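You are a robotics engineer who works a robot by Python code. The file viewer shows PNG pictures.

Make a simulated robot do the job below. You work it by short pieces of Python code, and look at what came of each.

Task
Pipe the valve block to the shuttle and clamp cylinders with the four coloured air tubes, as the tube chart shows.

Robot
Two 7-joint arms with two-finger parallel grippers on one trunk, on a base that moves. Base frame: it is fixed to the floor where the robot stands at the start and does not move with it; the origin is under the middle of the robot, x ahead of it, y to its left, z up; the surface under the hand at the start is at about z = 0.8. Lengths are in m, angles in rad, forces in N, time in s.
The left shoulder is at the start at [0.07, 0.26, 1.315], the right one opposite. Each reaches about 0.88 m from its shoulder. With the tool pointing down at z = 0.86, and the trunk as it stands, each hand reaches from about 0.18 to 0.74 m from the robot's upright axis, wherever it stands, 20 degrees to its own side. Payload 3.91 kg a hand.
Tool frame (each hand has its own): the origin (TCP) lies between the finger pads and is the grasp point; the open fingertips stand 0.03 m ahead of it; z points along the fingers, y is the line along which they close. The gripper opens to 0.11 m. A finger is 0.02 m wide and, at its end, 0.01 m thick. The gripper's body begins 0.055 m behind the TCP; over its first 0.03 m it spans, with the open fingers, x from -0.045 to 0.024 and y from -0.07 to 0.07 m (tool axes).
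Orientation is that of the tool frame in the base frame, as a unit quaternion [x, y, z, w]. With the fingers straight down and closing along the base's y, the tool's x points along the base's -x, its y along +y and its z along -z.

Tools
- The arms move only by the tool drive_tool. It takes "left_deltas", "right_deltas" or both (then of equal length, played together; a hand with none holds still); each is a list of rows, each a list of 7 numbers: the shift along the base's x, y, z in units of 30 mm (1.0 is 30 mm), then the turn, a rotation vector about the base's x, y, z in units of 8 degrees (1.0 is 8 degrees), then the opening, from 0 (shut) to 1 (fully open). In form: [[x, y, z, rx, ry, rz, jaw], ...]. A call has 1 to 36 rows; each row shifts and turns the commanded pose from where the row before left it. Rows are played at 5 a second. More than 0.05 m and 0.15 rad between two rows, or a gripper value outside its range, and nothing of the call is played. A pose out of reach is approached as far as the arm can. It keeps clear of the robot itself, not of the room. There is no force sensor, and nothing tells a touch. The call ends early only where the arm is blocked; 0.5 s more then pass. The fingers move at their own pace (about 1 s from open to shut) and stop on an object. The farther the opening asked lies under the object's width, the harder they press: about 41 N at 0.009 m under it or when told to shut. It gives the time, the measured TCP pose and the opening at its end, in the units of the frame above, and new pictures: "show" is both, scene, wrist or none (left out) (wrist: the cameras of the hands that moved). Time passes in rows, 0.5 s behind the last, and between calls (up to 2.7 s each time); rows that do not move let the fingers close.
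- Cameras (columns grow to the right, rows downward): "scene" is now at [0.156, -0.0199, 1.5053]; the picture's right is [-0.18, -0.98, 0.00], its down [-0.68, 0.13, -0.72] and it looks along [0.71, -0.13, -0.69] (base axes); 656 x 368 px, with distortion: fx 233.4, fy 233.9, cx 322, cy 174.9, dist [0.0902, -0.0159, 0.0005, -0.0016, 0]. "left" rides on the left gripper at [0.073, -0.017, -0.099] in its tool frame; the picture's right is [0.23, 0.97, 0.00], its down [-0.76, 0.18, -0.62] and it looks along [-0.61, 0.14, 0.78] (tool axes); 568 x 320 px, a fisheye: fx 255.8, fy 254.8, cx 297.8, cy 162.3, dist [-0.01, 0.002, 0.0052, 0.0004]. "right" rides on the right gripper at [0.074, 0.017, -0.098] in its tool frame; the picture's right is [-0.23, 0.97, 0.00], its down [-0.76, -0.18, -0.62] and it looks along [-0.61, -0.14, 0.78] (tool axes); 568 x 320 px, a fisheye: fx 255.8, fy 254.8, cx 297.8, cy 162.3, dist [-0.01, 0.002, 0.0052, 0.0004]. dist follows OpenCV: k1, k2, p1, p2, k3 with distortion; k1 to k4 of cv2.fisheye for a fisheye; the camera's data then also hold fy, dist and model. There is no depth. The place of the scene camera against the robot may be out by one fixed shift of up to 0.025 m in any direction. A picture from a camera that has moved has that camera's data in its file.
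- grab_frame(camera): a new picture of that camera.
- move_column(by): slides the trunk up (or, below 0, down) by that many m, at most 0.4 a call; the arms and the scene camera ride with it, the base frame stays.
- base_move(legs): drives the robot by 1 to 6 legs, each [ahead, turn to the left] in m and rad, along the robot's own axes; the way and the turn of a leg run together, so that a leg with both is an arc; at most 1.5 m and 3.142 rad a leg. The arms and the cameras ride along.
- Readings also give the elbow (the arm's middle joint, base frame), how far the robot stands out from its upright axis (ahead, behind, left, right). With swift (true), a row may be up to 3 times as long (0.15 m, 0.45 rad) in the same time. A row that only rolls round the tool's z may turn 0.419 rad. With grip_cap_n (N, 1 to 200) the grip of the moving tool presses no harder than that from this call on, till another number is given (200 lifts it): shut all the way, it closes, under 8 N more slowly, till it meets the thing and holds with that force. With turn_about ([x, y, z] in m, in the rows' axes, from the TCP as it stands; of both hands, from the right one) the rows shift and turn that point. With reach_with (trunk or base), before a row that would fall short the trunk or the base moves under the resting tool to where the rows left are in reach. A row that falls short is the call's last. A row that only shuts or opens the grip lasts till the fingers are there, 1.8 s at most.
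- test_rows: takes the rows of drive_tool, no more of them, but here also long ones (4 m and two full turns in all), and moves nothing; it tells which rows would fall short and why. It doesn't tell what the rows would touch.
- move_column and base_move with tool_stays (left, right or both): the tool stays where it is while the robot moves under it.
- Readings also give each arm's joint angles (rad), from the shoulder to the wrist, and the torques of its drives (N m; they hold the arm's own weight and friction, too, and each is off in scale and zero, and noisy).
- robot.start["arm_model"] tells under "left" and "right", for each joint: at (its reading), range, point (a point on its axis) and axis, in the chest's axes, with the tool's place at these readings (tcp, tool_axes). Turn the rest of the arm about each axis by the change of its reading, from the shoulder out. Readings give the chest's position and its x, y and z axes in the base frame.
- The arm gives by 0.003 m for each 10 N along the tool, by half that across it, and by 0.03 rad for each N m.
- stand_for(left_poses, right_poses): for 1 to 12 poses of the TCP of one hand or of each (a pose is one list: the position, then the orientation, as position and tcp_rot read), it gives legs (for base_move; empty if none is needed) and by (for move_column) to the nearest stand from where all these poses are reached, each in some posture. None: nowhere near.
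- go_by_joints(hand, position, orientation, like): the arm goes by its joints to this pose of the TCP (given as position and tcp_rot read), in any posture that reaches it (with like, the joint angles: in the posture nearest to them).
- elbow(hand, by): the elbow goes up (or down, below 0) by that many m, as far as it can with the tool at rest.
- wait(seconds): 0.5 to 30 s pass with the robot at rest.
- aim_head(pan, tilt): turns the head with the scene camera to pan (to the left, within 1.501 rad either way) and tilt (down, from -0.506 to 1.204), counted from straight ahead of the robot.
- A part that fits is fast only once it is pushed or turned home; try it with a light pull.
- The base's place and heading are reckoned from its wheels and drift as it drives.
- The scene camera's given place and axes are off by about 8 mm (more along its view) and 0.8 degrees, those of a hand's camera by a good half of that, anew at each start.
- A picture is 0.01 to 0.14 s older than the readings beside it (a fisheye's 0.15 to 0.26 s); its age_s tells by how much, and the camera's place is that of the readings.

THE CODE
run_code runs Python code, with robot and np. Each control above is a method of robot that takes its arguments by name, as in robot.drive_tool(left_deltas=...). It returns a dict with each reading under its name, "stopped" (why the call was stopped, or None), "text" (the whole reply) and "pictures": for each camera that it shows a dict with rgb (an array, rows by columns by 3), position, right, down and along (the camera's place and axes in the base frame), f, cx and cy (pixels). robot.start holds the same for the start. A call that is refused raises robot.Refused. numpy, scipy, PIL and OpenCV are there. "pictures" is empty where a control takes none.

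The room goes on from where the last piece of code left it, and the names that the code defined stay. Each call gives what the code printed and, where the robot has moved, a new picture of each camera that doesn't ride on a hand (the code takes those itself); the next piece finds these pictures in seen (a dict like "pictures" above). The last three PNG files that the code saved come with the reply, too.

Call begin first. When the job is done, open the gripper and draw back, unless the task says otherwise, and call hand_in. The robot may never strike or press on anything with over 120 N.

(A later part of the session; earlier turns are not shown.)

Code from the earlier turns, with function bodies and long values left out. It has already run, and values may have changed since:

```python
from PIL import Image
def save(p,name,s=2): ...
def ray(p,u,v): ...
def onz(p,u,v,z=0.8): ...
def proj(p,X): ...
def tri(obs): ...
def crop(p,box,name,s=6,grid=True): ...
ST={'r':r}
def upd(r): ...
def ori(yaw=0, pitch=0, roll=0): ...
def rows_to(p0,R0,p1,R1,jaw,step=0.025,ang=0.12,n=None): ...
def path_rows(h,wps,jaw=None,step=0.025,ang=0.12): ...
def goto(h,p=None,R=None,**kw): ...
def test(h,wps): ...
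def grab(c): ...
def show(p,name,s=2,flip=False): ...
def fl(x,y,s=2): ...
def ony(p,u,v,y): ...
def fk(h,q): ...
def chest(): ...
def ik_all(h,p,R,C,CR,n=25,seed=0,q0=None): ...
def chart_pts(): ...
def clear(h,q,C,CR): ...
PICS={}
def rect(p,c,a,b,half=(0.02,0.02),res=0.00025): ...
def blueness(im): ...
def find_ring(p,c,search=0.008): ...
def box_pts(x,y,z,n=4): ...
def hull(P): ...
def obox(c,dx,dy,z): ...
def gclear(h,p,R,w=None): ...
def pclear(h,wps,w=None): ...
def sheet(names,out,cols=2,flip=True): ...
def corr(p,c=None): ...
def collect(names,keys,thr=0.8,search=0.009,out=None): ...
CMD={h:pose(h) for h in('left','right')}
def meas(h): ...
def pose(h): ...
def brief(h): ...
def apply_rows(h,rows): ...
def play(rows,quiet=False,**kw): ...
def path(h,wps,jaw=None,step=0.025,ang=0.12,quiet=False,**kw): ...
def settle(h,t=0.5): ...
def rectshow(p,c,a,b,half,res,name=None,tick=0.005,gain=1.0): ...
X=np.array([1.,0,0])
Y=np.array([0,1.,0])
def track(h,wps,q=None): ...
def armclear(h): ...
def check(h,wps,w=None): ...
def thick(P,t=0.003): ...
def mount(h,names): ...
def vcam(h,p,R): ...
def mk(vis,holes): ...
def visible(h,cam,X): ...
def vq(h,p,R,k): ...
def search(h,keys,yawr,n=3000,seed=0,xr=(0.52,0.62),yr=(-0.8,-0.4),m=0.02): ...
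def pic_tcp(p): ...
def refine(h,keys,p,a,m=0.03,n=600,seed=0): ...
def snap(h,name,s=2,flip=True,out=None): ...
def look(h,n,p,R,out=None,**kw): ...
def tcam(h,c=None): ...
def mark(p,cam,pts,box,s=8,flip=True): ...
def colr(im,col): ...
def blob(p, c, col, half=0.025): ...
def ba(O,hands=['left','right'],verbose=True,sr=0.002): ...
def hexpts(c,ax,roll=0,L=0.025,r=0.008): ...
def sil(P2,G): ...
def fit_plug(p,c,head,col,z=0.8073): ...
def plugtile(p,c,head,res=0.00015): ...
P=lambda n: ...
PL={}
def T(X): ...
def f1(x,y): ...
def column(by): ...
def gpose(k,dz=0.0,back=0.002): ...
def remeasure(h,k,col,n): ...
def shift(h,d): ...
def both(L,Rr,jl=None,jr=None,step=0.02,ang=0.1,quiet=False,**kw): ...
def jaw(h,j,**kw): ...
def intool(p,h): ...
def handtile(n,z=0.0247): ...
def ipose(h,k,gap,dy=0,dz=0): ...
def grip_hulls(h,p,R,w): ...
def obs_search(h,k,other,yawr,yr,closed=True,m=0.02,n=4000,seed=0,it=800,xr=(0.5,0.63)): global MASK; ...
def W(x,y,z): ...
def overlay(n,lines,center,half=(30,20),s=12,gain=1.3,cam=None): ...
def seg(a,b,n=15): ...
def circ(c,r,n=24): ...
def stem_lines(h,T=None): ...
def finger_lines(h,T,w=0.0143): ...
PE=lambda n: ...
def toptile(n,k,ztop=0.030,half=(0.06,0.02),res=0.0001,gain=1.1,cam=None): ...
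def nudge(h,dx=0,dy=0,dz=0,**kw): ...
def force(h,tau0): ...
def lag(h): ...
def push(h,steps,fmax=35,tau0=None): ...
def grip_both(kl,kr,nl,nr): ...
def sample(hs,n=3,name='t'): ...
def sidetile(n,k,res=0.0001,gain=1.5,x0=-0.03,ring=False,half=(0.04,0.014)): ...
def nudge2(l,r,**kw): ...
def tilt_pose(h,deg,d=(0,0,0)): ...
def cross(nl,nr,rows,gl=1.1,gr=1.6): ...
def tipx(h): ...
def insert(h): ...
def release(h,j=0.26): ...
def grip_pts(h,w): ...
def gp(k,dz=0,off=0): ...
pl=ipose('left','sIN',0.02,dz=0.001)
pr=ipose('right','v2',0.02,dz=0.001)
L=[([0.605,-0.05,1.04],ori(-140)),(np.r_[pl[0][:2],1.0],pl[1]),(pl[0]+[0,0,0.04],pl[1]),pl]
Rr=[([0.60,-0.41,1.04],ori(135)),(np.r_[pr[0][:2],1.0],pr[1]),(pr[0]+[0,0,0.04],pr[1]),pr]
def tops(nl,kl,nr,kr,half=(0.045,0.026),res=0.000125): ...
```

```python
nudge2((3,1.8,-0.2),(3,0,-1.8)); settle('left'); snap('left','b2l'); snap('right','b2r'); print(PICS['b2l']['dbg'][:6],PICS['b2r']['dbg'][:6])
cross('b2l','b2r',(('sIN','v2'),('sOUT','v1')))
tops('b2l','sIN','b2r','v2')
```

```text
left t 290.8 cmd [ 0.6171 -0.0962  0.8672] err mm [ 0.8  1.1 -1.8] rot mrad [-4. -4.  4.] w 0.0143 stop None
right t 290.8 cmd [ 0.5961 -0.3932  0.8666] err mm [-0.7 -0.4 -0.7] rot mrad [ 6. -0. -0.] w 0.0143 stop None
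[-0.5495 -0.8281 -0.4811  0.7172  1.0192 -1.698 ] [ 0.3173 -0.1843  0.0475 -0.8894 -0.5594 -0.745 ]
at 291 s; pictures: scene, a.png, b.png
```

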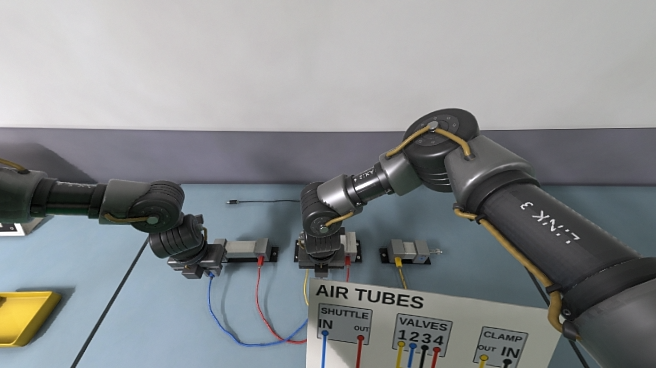

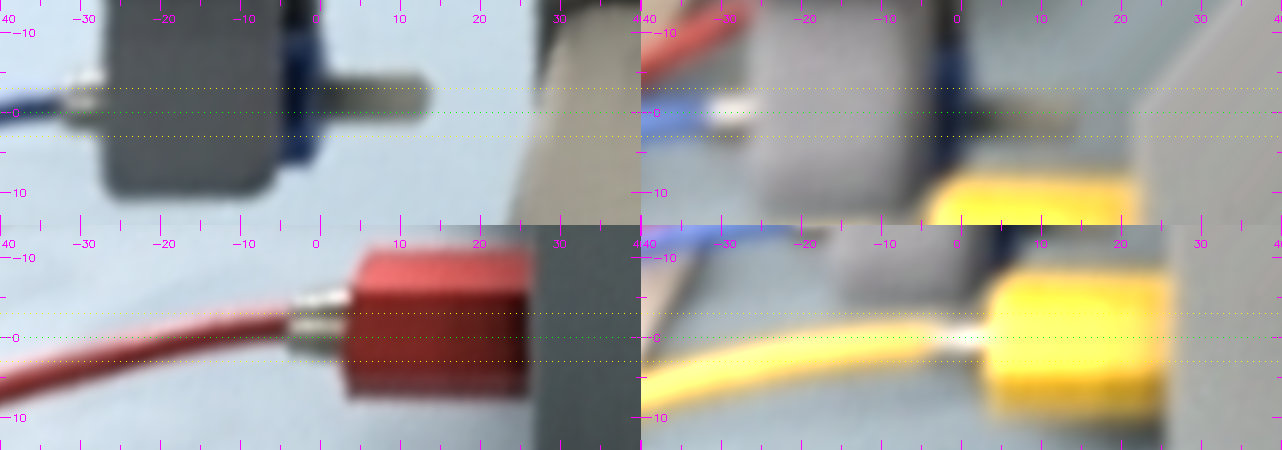

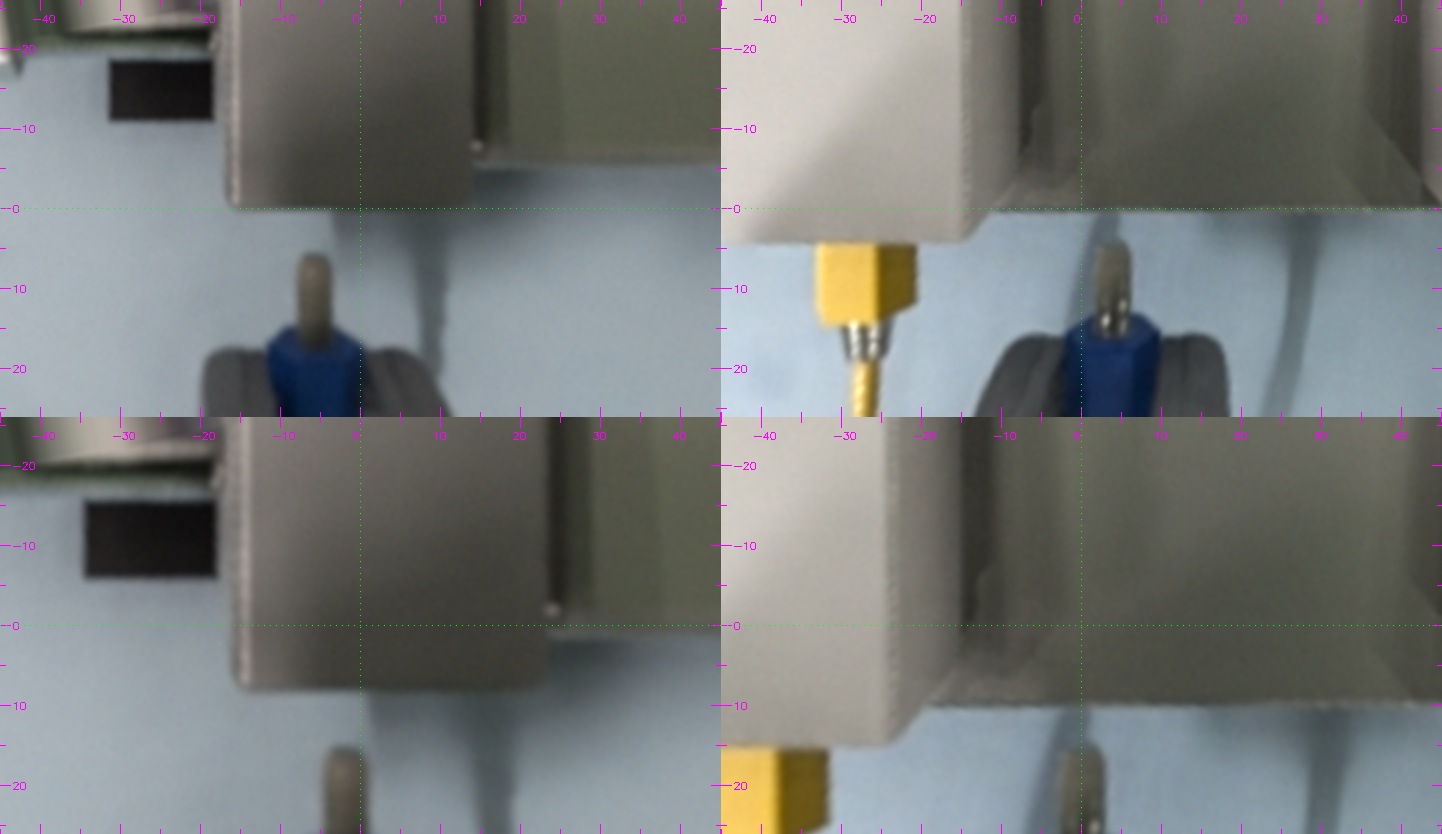

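```python
nudge('right',dy=1.0,dx=1)
okr=insert('right')
okl=insert('left') if okr else None
snap('left','b4l'); snap('right','b4r'); sheet(['b4l','b4r'],'a.png')
```

```text
right t 291.7 cmd [ 0.5972 -0.3923  0.8666] err mm [ 1.  -2.2  0.2] rot mrad [ 6. -0. -0.] w 0.0143 stop None
right cmd -2.0 true -1.0 lag [ 1.  -0.7  0.2] F [ 0.4  1.2 -2. ] w 0.0143
right cmd 1.0 true 1.4 lag [0.4 0.4 0.3] F [ 1.   1.1 -2.6] w 0.0143
right cmd 4.0 true 3.4 lag [-0.6 -0.7 -0.1] F [ 3.7  2.  -2.6] w 0.0143
right cmd 7.0 true 5.3 lag [-1.7 -1.6  0.2] F [ 5.7  1.7 -1.5] w 0.0143
right cmd 10.0 true 8.3 lag [-1.7 -0.6 -0. ] F [ 5.9  1.9 -2.4] w 0.0143
right cmd 13.0 true 7.9 lag [-5.1 -0.   1. ] F [ 8.3 -0.9  2.5] w 0.0143
right cmd 16.0 true 8.8 lag [-7.2 -0.4  0.6] F [13.4  1.9 -1.6] w 0.0143
right cmd 19.0 true 13.7 lag [-5.3  0.1  0.8] F [13.7  3.2 -3.2] w 0.0143
right cmd 22.0 true 13.8 lag [-8.2  0.   0.9] F [18.3  4.  -2.8] w 0.0143
right cmd 25.0 true 13.9 lag [-11.1   0.    1. ] F [22.9  3.2 -0.7] w 0.0143
right cmd 28.0 true 13.8 lag [-14.2  -0.8   0.9] F [28.4  1.3 -1. ] w 0.0144
  pull cmd 13.8 true 14.3 F [ 4.   1.4 -0.6]
  pull cmd 10.8 true 14.0 F [-1.8  1.1 -1.1]
  pull cmd 7.8 true 13.1 F [-9.9 -0.1 -0. ]
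held True
left cmd -2.0 true -1.9 lag [ 0.1 -0.  -1.3] F [0.2 0.6 0.4] w 0.0143
left cmd 1.0 true 0.4 lag [-0.6 -0.2 -0.7] F [1.  0.  0.9] w 0.0143
left cmd 4.0 true 3.2 lag [-0.8  0.8 -0.9] F [ 4.3 -0.6  0.2] w 0.0143
left cmd 7.0 true 6.3 lag [-0.7  0.5 -1.5] F [ 4.4 -0.4  0.8] w 0.0143
left cmd 10.0 true 7.9 lag [-2.1  1.6 -0.9] F [ 7.  -0.4  0.8] w 0.0143
left cmd 13.0 true 9.3 lag [-3.7  0.7 -0.4] F [12.  -1.2 -4.7] w 0.0143
left cmd 16.0 true 9.4 lag [-6.6  0.6 -1.1] F [14.8 -0.  -2.1] w 0.0143
left cmd 19.0 true 13.8 lag [-5.2  1.6 -0.2] F [13.6 -0.6  0.4] w 0.0143
left cmd 22.0 true 13.9 lag [-8.1  1.6 -0.2] F [18.2  0.1 -0.1] w 0.0143
left cmd 25.0 true 14.1 lag [-10.9   1.6  -0.1] F [23.1  0.3  0.5] w 0.0143
  pull cmd 14.1 true 13.7 F [ 3.5 -2.5  0.8]
  pull cmd 11.1 true 13.5 F [-2.6 -2.3  1.9]
  pull cmd 8.1 true 15.3 F [-7.7 -2.5  1.6]
held True
at 313 s; pictures: scene, a.png
```

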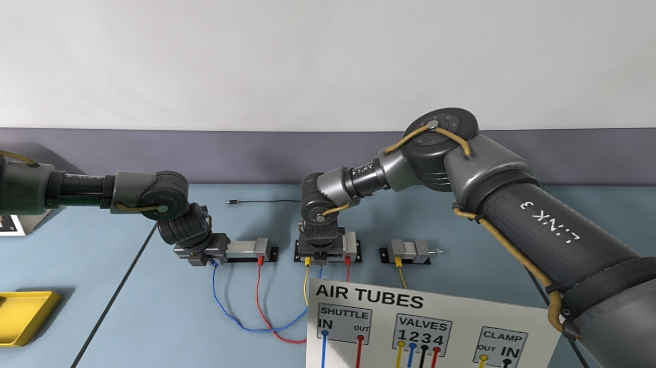

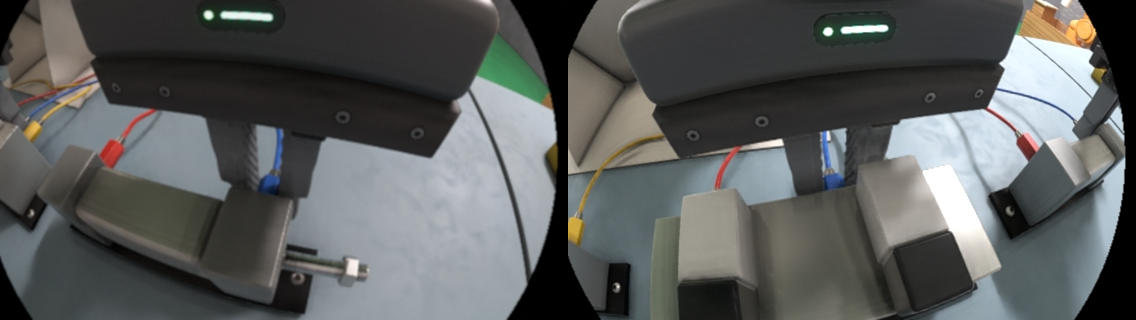

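```python
release('right',0.24); release('left')
L=[([0.72,-0.1,1.0],ori(-140)),([0.85,-0.09,0.93],ori(-90)),gpose('blackL',0.03)]
Rw=[([0.68,-0.5,1.0],ori(130)),([0.78,-0.58,0.95],ori(90)),(None,None)]
if check('left',L+[gpose('blackL')],0.04)&check('right',Rw,0.04):
    both(L,Rw,jl=0.33,jr=0.6); settle('left')
    a=remeasure('left','blackL','black','l40'); snap('right','r40')
    sheet(['l40','r40'],'a.png'); Image.fromarray(a[2]).save('b.png')
for p in([0.845,-0.5,0.832],[0.86,-0.55,0.832],[0.865,-0.587,0.832]): print(check('right',[(np.array(p)+[0,0,0.05],ori(95)),(p,ori(95))],0.04))
```

```text
right t 316.6 cmd [ 0.625  -0.3943  0.9766] err mm [0.9 0.5 0.1] rot mrad [-2. -2. -4.] w 0.0263 stop None
left t 319.9 cmd [ 0.6461 -0.0983  0.9772] err mm [ 1.4  0.5 -0.9] rot mrad [0. 4. 4.] w 0.0284 stop None
left {'table': 0.002, 'wall': 0.028} (np.float64(0.234), np.float64(0.0), array([ 1.23,  0.12, -2.41,  0.28, -0.86,  0.65,  0.69]))
every row is in reach
right {} (np.float64(0.087), np.float64(0.0), array([ 1.54,  0.24, -2.01,  1.23, -1.14,  0.12,  0.94]))
every row is in reach
left t 324.8 cmd [ 0.8755 -0.0899  0.862 ] err mm [ 0.2  0.4 -0.7] rot mrad [-6.  3.  4.] w 0.0364 stop None
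right t 324.8 cmd [ 0.78 -0.58  0.95] err mm [ 0.2 -1.  -0.1] rot mrad [ 1. -4.  3.] w 0.0661 stop None
blackL shift [3.3 0.8 0. ] head 92.5 94.9 dbg [-0.1 -0.8  0.6  0.2 -0.  -1.  -7.1  1.   2.6 -2.8 -0.1  3.7]
right {'table': 0.002, 'wall': 0.028} (np.float64(0.069), np.float64(0.0613), array([ 1.21, -0.27, -2.57,  0.27, -0.68,  0.8 ,  1.01]))
right hand would fall short: row 3, 4, 5 (row 3: joint 3 at its end (1 is at the shoulder); short by 0.004 m and 0.0 rad; another posture of the arm reaches the last pose; with reach_with the robot looks for a place from which the rows are in reach)
False
right {'table': 0.002, 'wall': 0.009} (np.float64(0.089), np.float64(0.1602), array([ 1.22, -0.21, -2.57,  0.19, -0.71,  0.85,  0.87]))
right hand would fall short: row 3, 4, 5 (row 3: joint 3 at its end (1 is at the shoulder); short by 0.009 m and 0.0 rad; the last pose is in reach with the trunk moved by -0.15 m; with reach_with the robot looks for a place from which the rows are in reach)
False
right {'table': 0.002, 'wall': 0.001} (np.float64(0.097), np.float64(0.0976), array([ 1.57,  0.1 , -2.57,  1.22, -0.15,  0.49,  1.51]))
right hand would fall short: row 3, 4, 5 (row 3: joint 3 at its end (1 is at the shoulder); short by 0.01 m and 0.0 rad; the last pose is in reach with the trunk moved by -0.15 m; with reach_with the robot looks for a place from which the rows are in reach)
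False
at 325 s; pictures: scene, a.png, b.png
```

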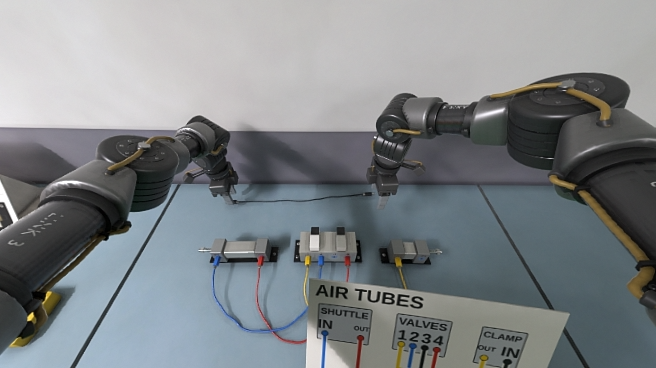

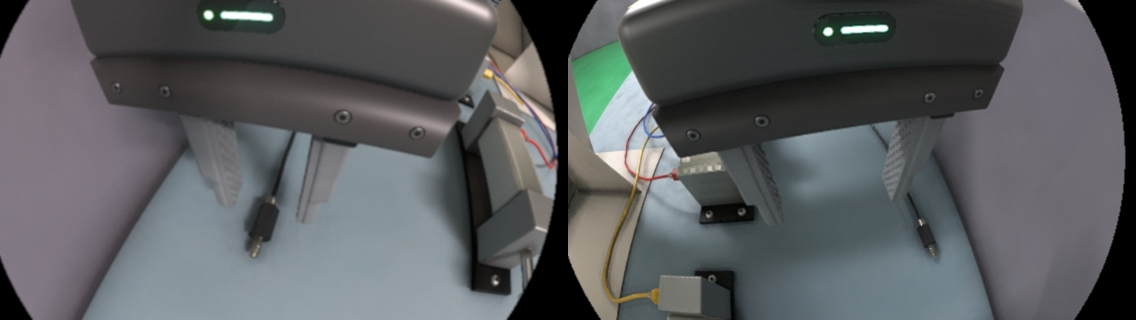

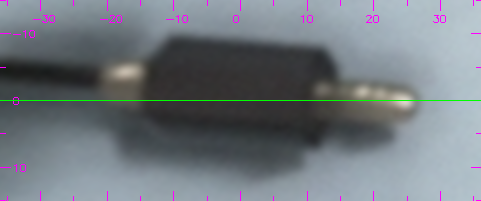

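```python
PL['blackL']=(np.array([0.8766,-0.0872,0.8073]),90.9)
path('right',[([0.72,-0.72,1.0],ori(100))])
goto('left',*gp('blackL',0.0008),step=0.006); settle('left'); snap('left','l41a'); print(PICS['l41a']['dbg'][:6])
jaw('left',0); settle('left'); snap('left','l41b'); print(PICS['l41b']['dbg'][:6])
Image.fromarray(np.hstack([handtile(n) for n in('l41a','l41b')])).save('b.png')
L=[([0.872,-0.095,0.865],None),([0.8,-0.16,1.0],ori(-85)),([0.66,-0.27,1.06],ori(-65)),([0.60,-0.28,1.08],ori(-52)),([0.555,-0.245,1.085],ori(-50))]
if check('left',L): 
    path('left',L,step=0.012); settle('left'); snap('right','r41',out='a.png')
```

```text
right t 327.2 cmd [ 0.72 -0.72  1.  ] err mm [-2.1 -0.  -1. ] rot mrad [ 2. -1. -6.] w 0.0661 stop None
left t 328.7 cmd [ 0.8766 -0.0892  0.8328] err mm [ 0.2  0.4 -1.5] rot mrad [-6.  6.  5.] w 0.0364 stop None
[-0.2815 -0.6759 -0.4656  0.2686  0.5998 -1.5   ]
left t 330.0 cmd [ 0.8766 -0.0892  0.8328] err mm [ 0.4  0.7 -1.7] rot mrad [-6.  6.  5.] w 0.0146 stop None
[-0.0956 -0.7417 -0.5935  0.3686  0.5998 -1.7   ]
left {'table': 0.003, 'wall': 0.028} (np.float64(0.101), np.float64(0.0), array([ 1.69,  0.36, -1.64,  2.46, -1.47,  0.05,  2.88]))
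every row is in reach
left t 340.4 cmd [ 0.555 -0.245  1.085] err mm [ 0.6 -0.8 -1.5] rot mrad [-0.  0.  4.] w 0.0146 stop None
at 341 s; pictures: scene, b.png, a.png
```

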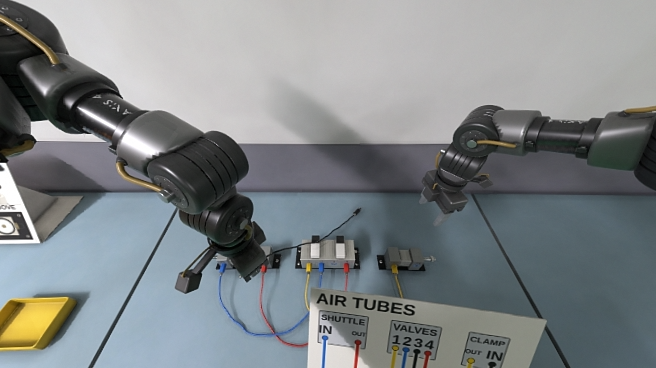

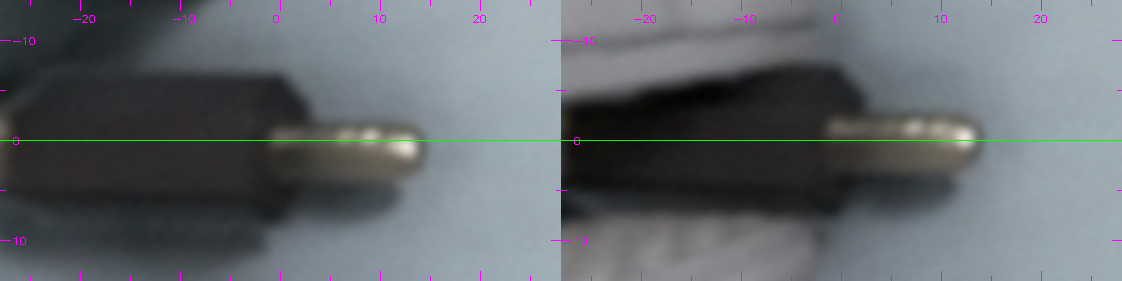

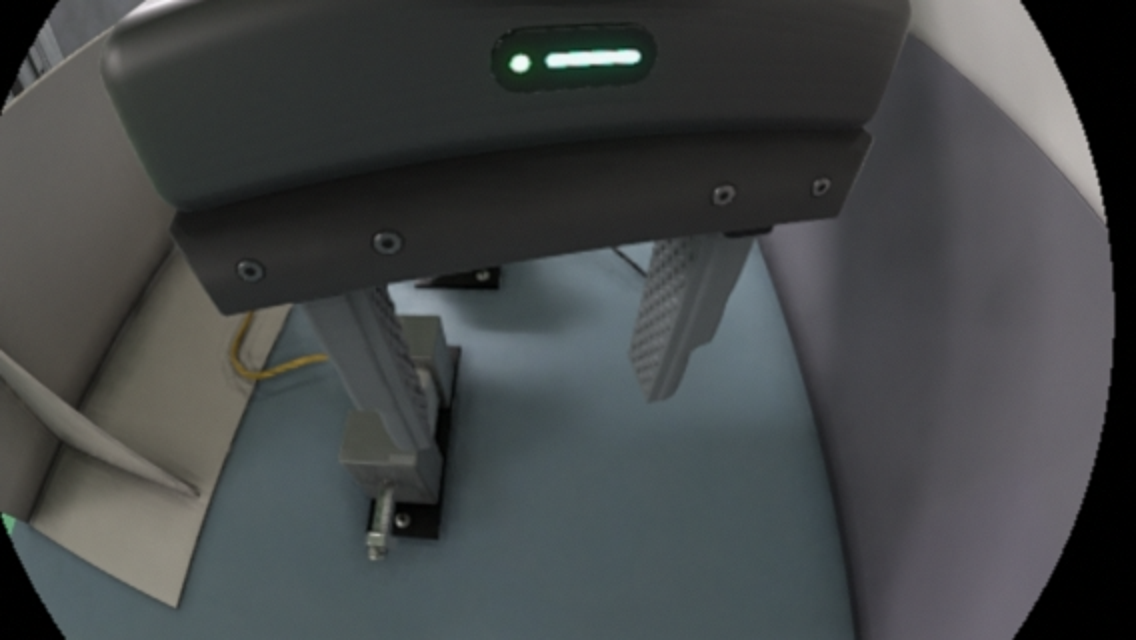

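```python
sc=seen['scene']; print(ST['r']['chest position'],ST['r']['left_joint angles']); print(onz(sc,357,211.5,0.8073)+[0.02,0,0]); crop(sc,(290,195,390,260),'a.png',10)
```

```text
[0.1967, -0.363, 1.384] [1.761, 0.293, -1.986, 2.393, -1.192, -0.131, 2.817]
[ 0.8378 -0.544   0.8073]
at 341 s; pictures: a.png
```

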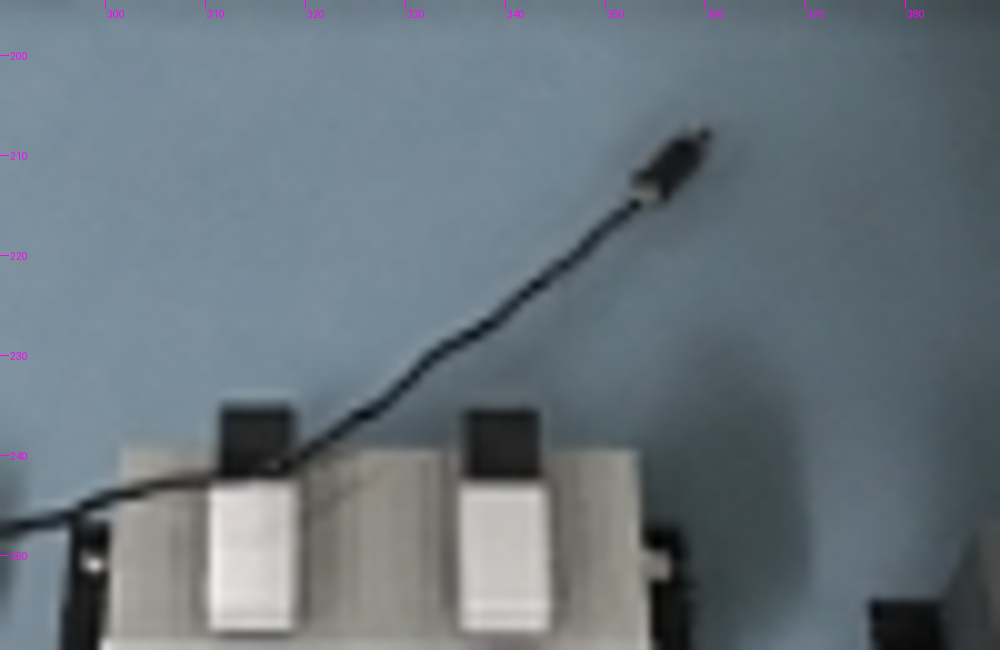

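```python
L=[([0.535,-0.2,1.075],ori(-52)),([0.60,-0.17,1.04],ori(-62)),([0.68,-0.15,1.0],ori(-75))]
if check('left',L): 
    path('left',L,step=0.012); settle('left')
    dz=1.32-ST['r']['chest position'][2]; print(dz)
    r=upd(robot.move_column(by=float(dz),tool_stays='both')); brief('left'); brief('right'); print(r['chest position'])
    sc=grab('scene'); crop(sc,(240,180,400,260),'a.png',8)
```

```text
left {} (np.float64(0.108), np.float64(0.0), array([ 1.59,  0.59, -2.06,  1.9 , -1.1 , -0.14,  1.62]))
every row is in reach
left t 345.5 cmd [ 0.68 -0.15  1.  ] err mm [ 0.3  2.1 -1. ] rot mrad [-2.  4.  2.] w 0.0146 stop None
-0.051899999999999835
left t 347.5 cmd [ 0.68 -0.15  1.  ] err mm [-0.2  0.9  0.4] rot mrad [-2.  4.  2.] w 0.0146 stop None
right t 347.5 cmd [ 0.72 -0.72  1.  ] err mm [ 0.1 -0.7 -0.5] rot mrad [ 5. -4.  2.] w 0.0661 stop None
[0.1964, -0.3638, 1.3254]
at 348 s; pictures: scene, a.png
```

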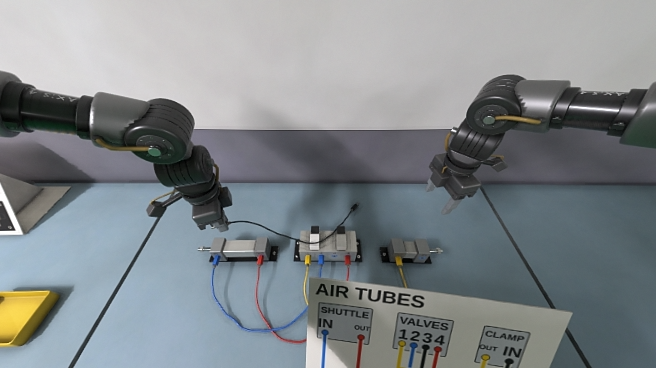

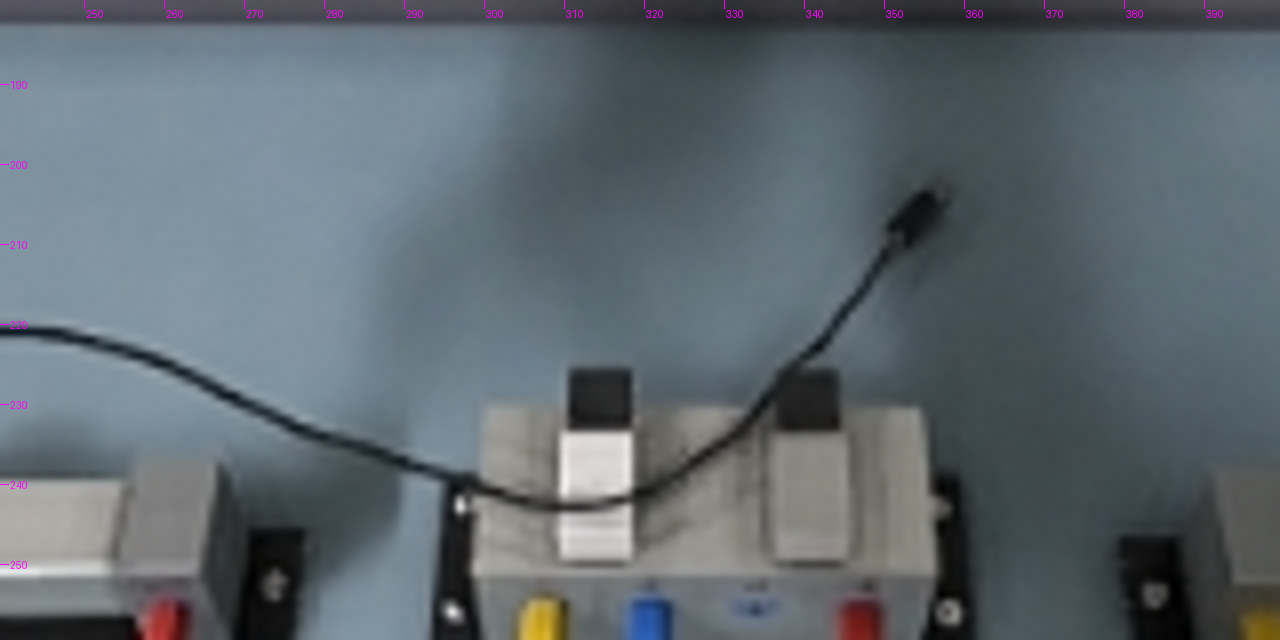

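```python
L=[([0.68,-0.19,1.08],ori(-72)),([0.79,-0.15,1.05],ori(-85)),([0.81,-0.1,0.92],ori(-90))]
if check('left',L): 
    path('left',L,step=0.012); settle('left')
    sc=grab('scene'); crop(sc,(240,180,400,260),'a.png',8); print(ST['r']['chest position'])
    Rw=[([0.78,-0.56,0.95],ori(115))]
    if check('right',Rw): look('right','r42',*Rw[0],out='b.png')
```

```text
left {} (np.float64(0.213), np.float64(0.0), array([ 1.61,  0.47, -2.27,  1.31, -0.91,  0.2 ,  0.98]))
every row is in reach
left t 354.2 cmd [ 0.81 -0.1   0.92] err mm [-1.3  0.4 -0.8] rot mrad [3. 0. 6.] w 0.0146 stop None
[0.1973, -0.3618, 1.3238]
right {} (np.float64(0.18), np.float64(0.0), array([ 1.54,  0.21, -1.96,  1.22, -1.19,  0.1 ,  0.52]))
every row is in reach
r42 [ 0.1  1.7 -1.   0.7  0.4 -1.3 -3.9  2.5 -6.6 -1.7  1.1 -3.3] arm 0.18 0.0661
at 357 s; pictures: scene, a.png, b.png
```

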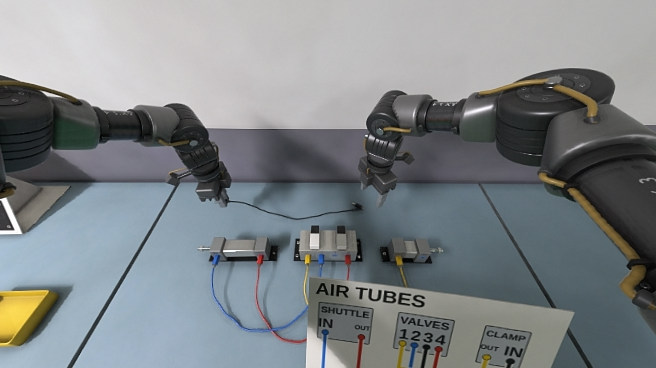

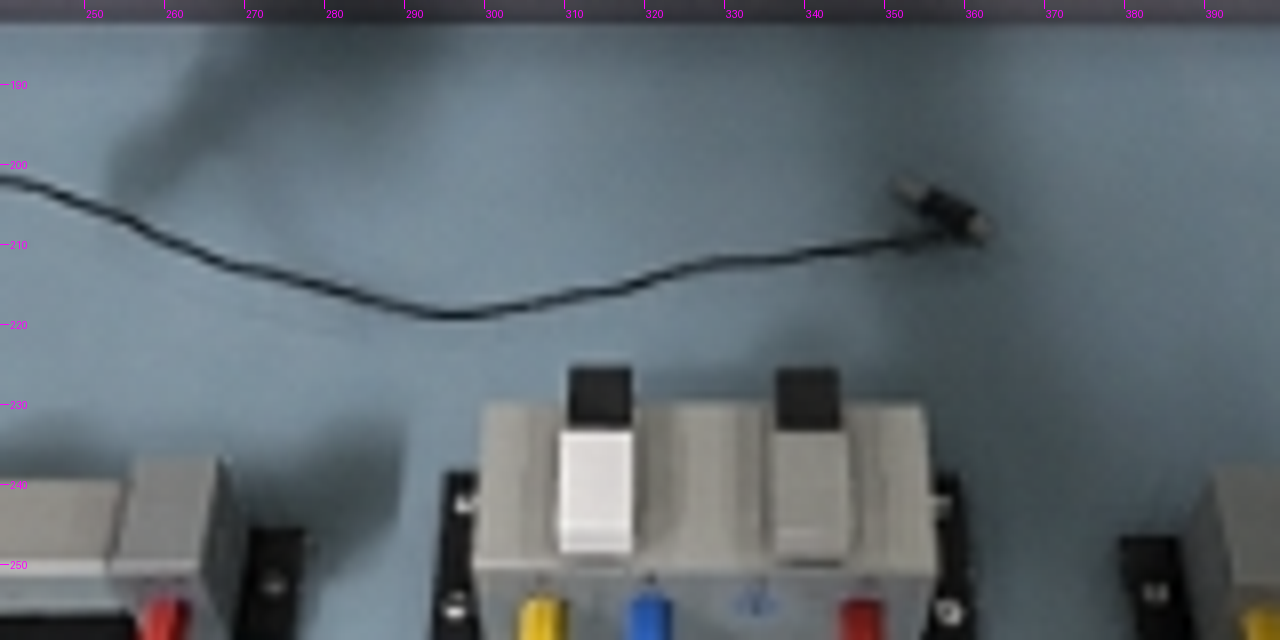

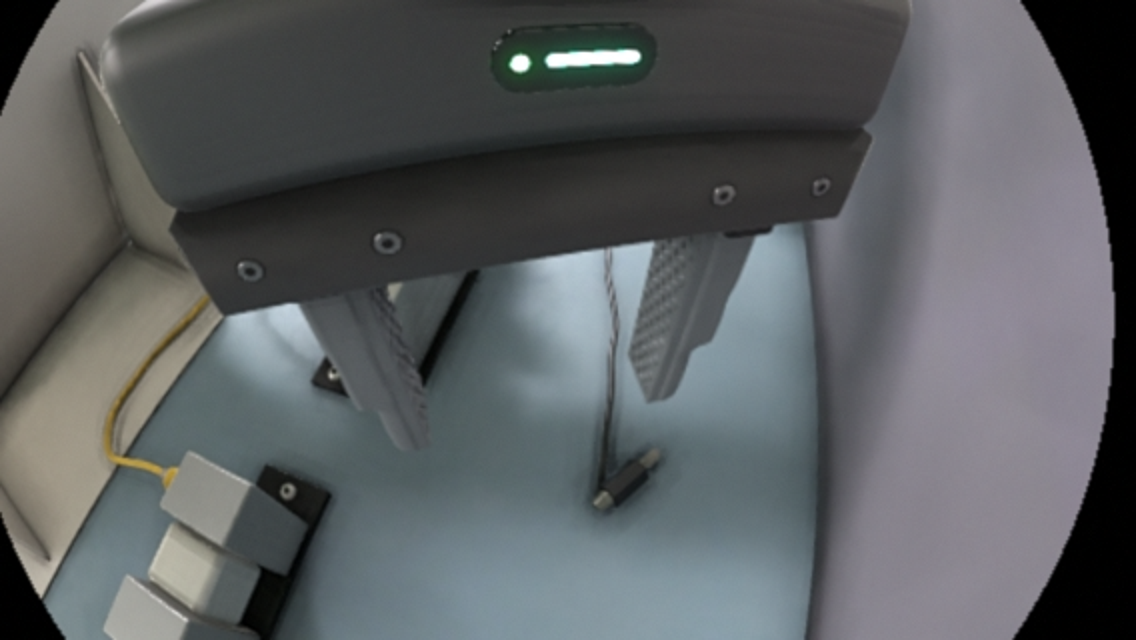

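```python
c=onz(P('r42'),*fl(627,480),0.8073); print(c)
rectshow(P('r42'),c,-Y,-X,(0.06,0.04),0.00012,'a.png',gain=1.5)
snap('left','l42'); show(PICS['l42'],'b.png',2,True)
```

```text
[ 0.8233 -0.5371  0.8073]
at 357 s; pictures: a.png, b.png
```

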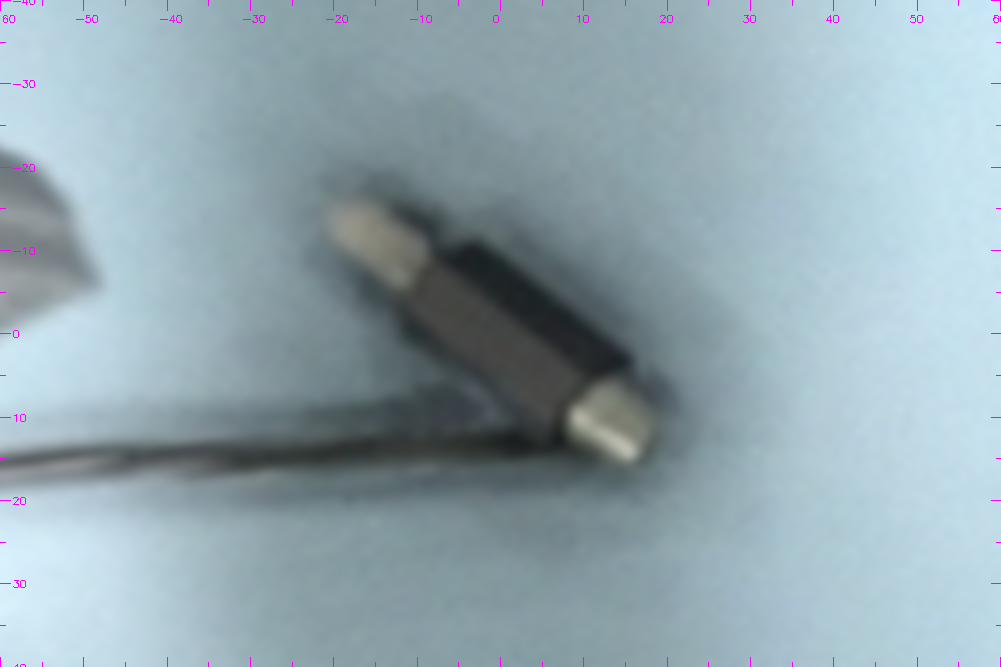

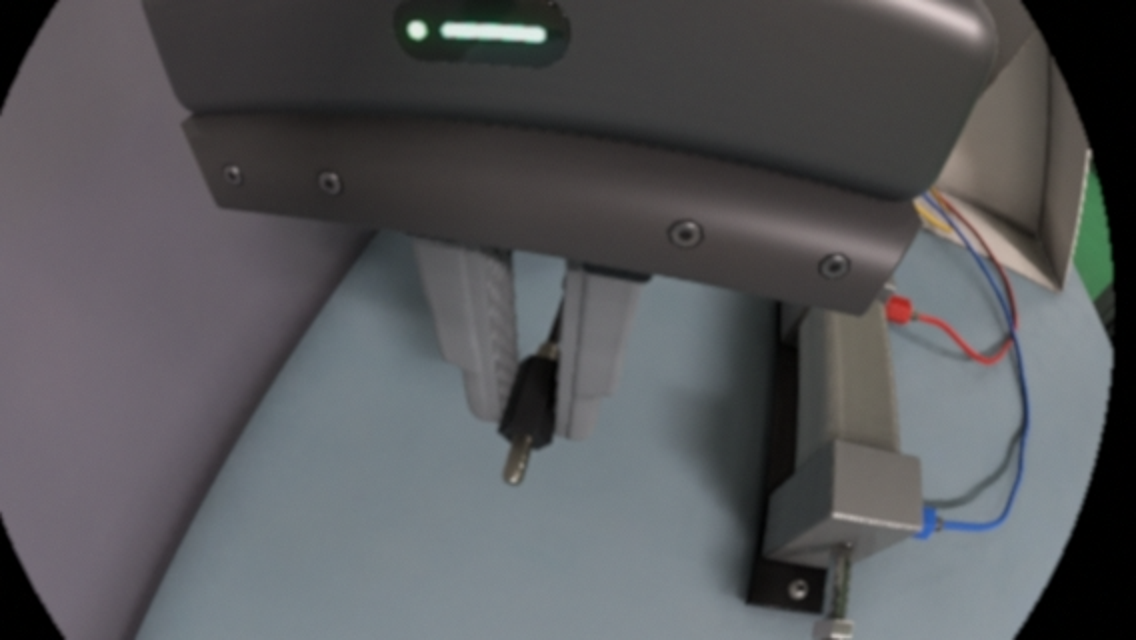

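```python
Rw=[([0.80,-0.53,0.875],ori(115)),([0.79,-0.535,0.885],ori(175))]
if check('right',Rw,0.066):
    look('right','r43',*Rw[0],out='b.png'); look('right','r44',*Rw[1],out='c.png')
    Image.fromarray(np.hstack([rectshow(P(n),c,-Y,-X,(0.04,0.03),0.00012,gain=1.5) for n in('r43','r44')])).save('a.png')
```

```text
right {'sol': 0.039, 'table': 0.045, 'wall': 0.038} (np.float64(0.145), np.float64(0.0), array([ 1.53,  0.04, -2.32,  1.08, -0.86,  0.29, -0.39]))
every row is in reach
r43 [ 0.   2.   0.2  1.7  1.6  0.3 -4.  -2.6 -5.7 -3.8 -2.3 -1.6] arm 0.143 0.0661
r44 [-0.5  1.5 -0.6 -0.2 -0.3 -1.2 -1.4 -5.  -2.8 -2.3 -5.9  1.2] arm 0.162 0.0661
at 362 s; pictures: scene, b.png, c.png, a.png
```

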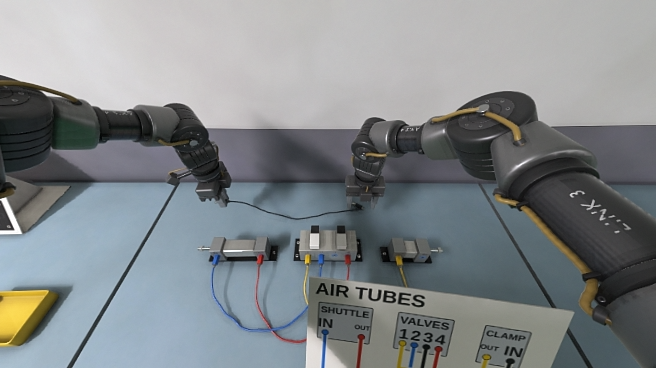

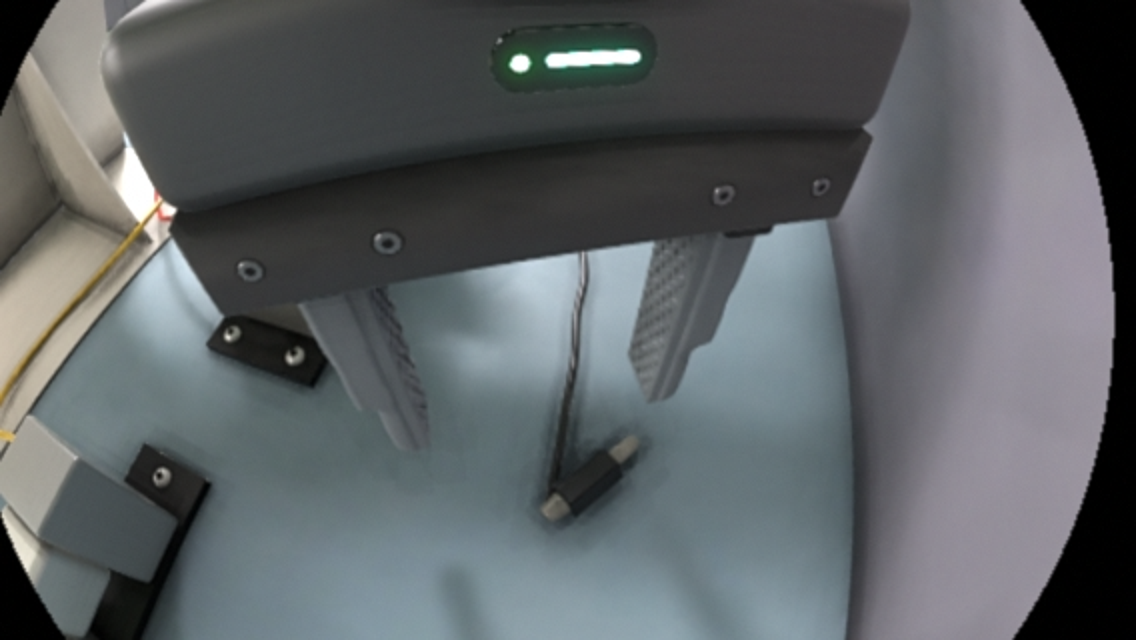

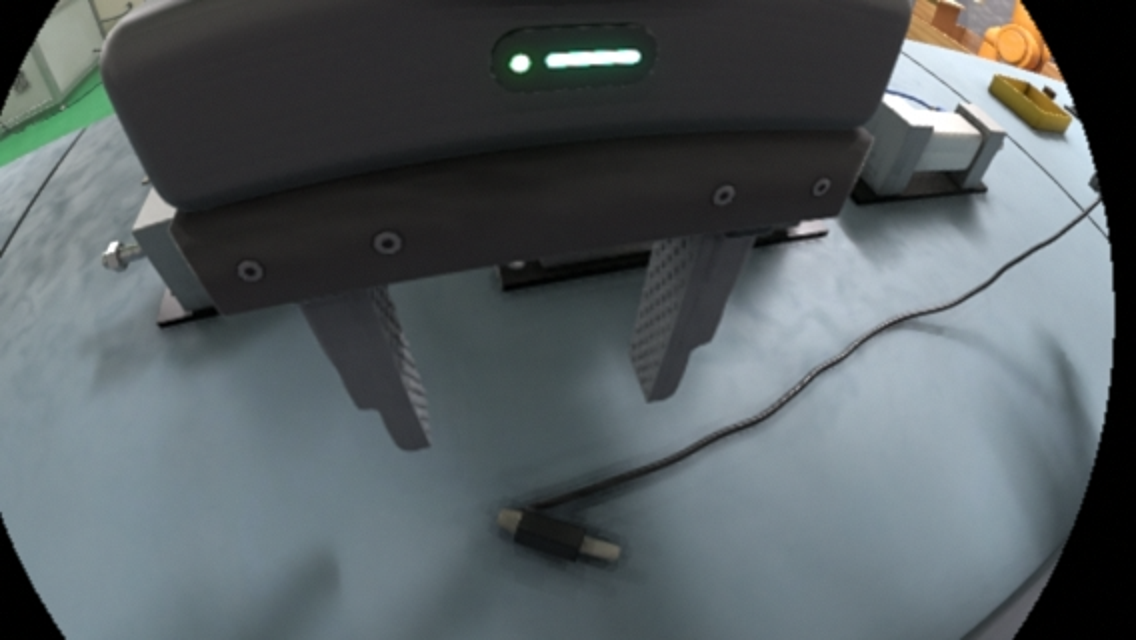

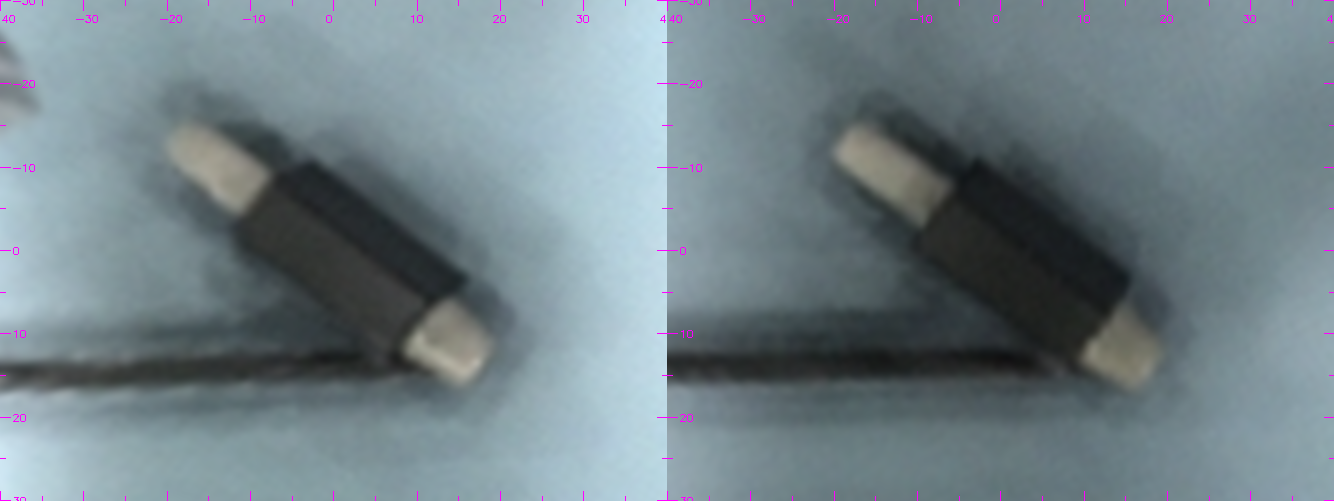

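```python
goto('right',[0.785,-0.53,0.92],ori(150),quiet=True)
ims=[]
for i in range(3):
    goto('left',CMD['left'][0]+[-0.004,0.018,0],None,step=0.006,quiet=True); settle('left'); snap('right','r45_%d'%i)
    ims.append(rectshow(P('r45_%d'%i),[0.815,-0.525,0.8073],-Y,-X,(0.06,0.04),0.00025,gain=1.4))
Image.fromarray(np.hstack(ims)).save('a.png')
```

```text
at 368 s; pictures: scene, a.png
```

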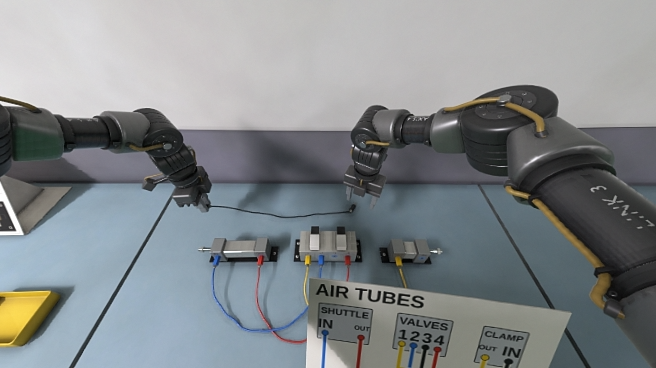

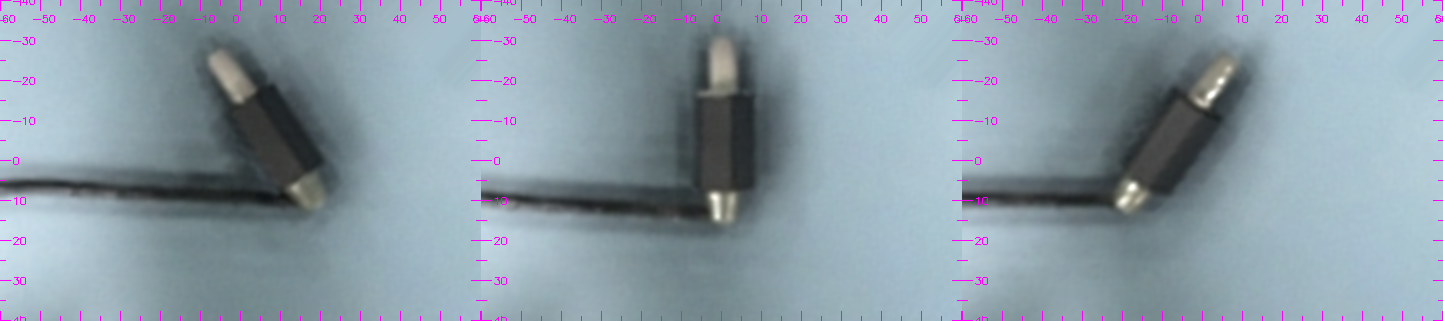

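```python
goto('left',CMD['left'][0]+[-0.003,0.02,0],None,step=0.006,quiet=True); goto('left',CMD['left'][0]+[0,-0.005,0.0],None,step=0.006); settle('left')
look('right','r46',[0.80,-0.505,0.875],ori(125),out='b.png',jaw=0.4)
c=np.array([0.815,-0.505,0.8073]); rectshow(P('r46'),c,-Y,-X,(0.05,0.035),0.0001,'a.png',gain=1.4); print(ST['r']['chest position'],ST['r']['right_joint angles'])
```

```text
left t 370.0 cmd [ 0.795 -0.031  0.92 ] err mm [-0.7  1.4  0.5] rot mrad [ 1. -1.  8.] w 0.0146 stop None
r46 [-1.6  2.  -3.2 -1.5  0.3 -1.  -2.7 -3.7 -2.5 -1.8 -3.5 -0.5] arm 0.137 0.0447
[0.1971, -0.3627, 1.3261] [1.361, -0.028, -2.009, 0.791, -1.112, 0.136, 0.209]
at 372 s; pictures: scene, b.png, a.png
```

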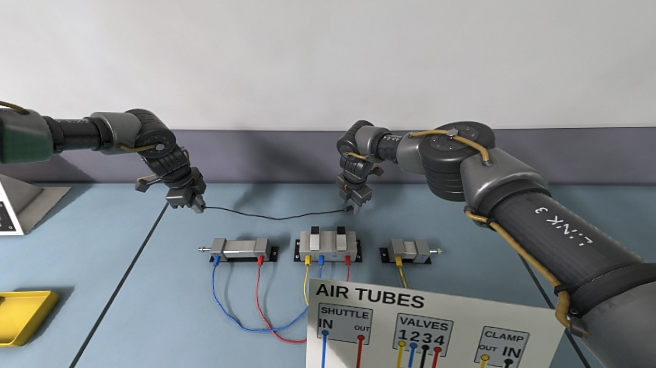

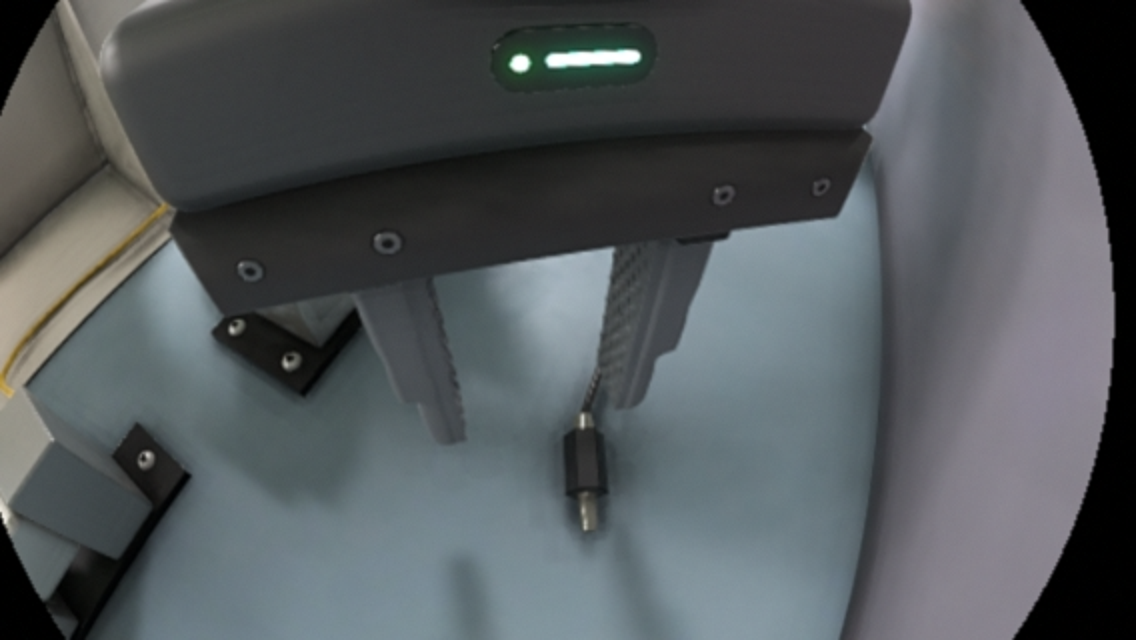

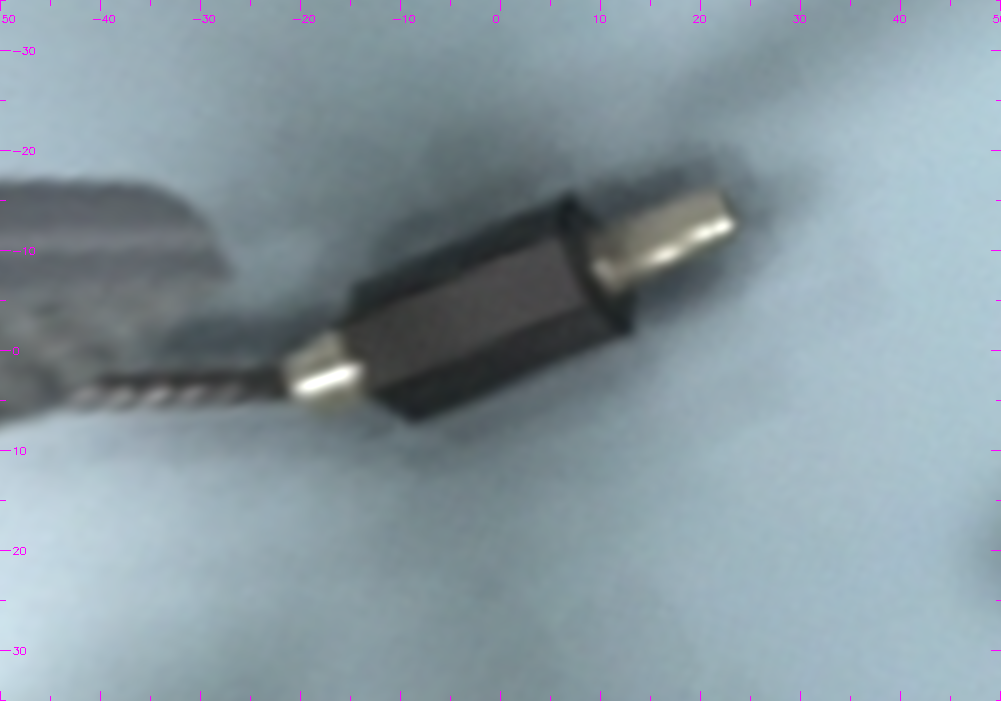

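```python
PL['blackR']=(np.array([0.8195,-0.5035,0.8073]),-67.3)
Rw=[([0.80,-0.53,0.865],ori(80,35))]
if check('right',Rw,0.066):
    look('right','r47',*Rw[0],out='b.png',jaw=0.6)
    Image.fromarray(overlay('r47',[],PL['blackR'][0],(40,28),12,1.5)).save('a.png')
```

```text
right {'sol': 0.033, 'table': 0.034} (np.float64(0.084), np.float64(0.0), array([ 1.13,  0.37, -1.52,  0.98, -0.87,  0.22,  0.64]))
every row is in reach
r47 [-0.7  0.5 -1.1 -0.6 -0.3 -1.3 -3.2 -0.7 -6.2 -0.7 -1.1 -5.6] arm 0.081 0.0665
at 375 s; pictures: scene, b.png, a.png
```

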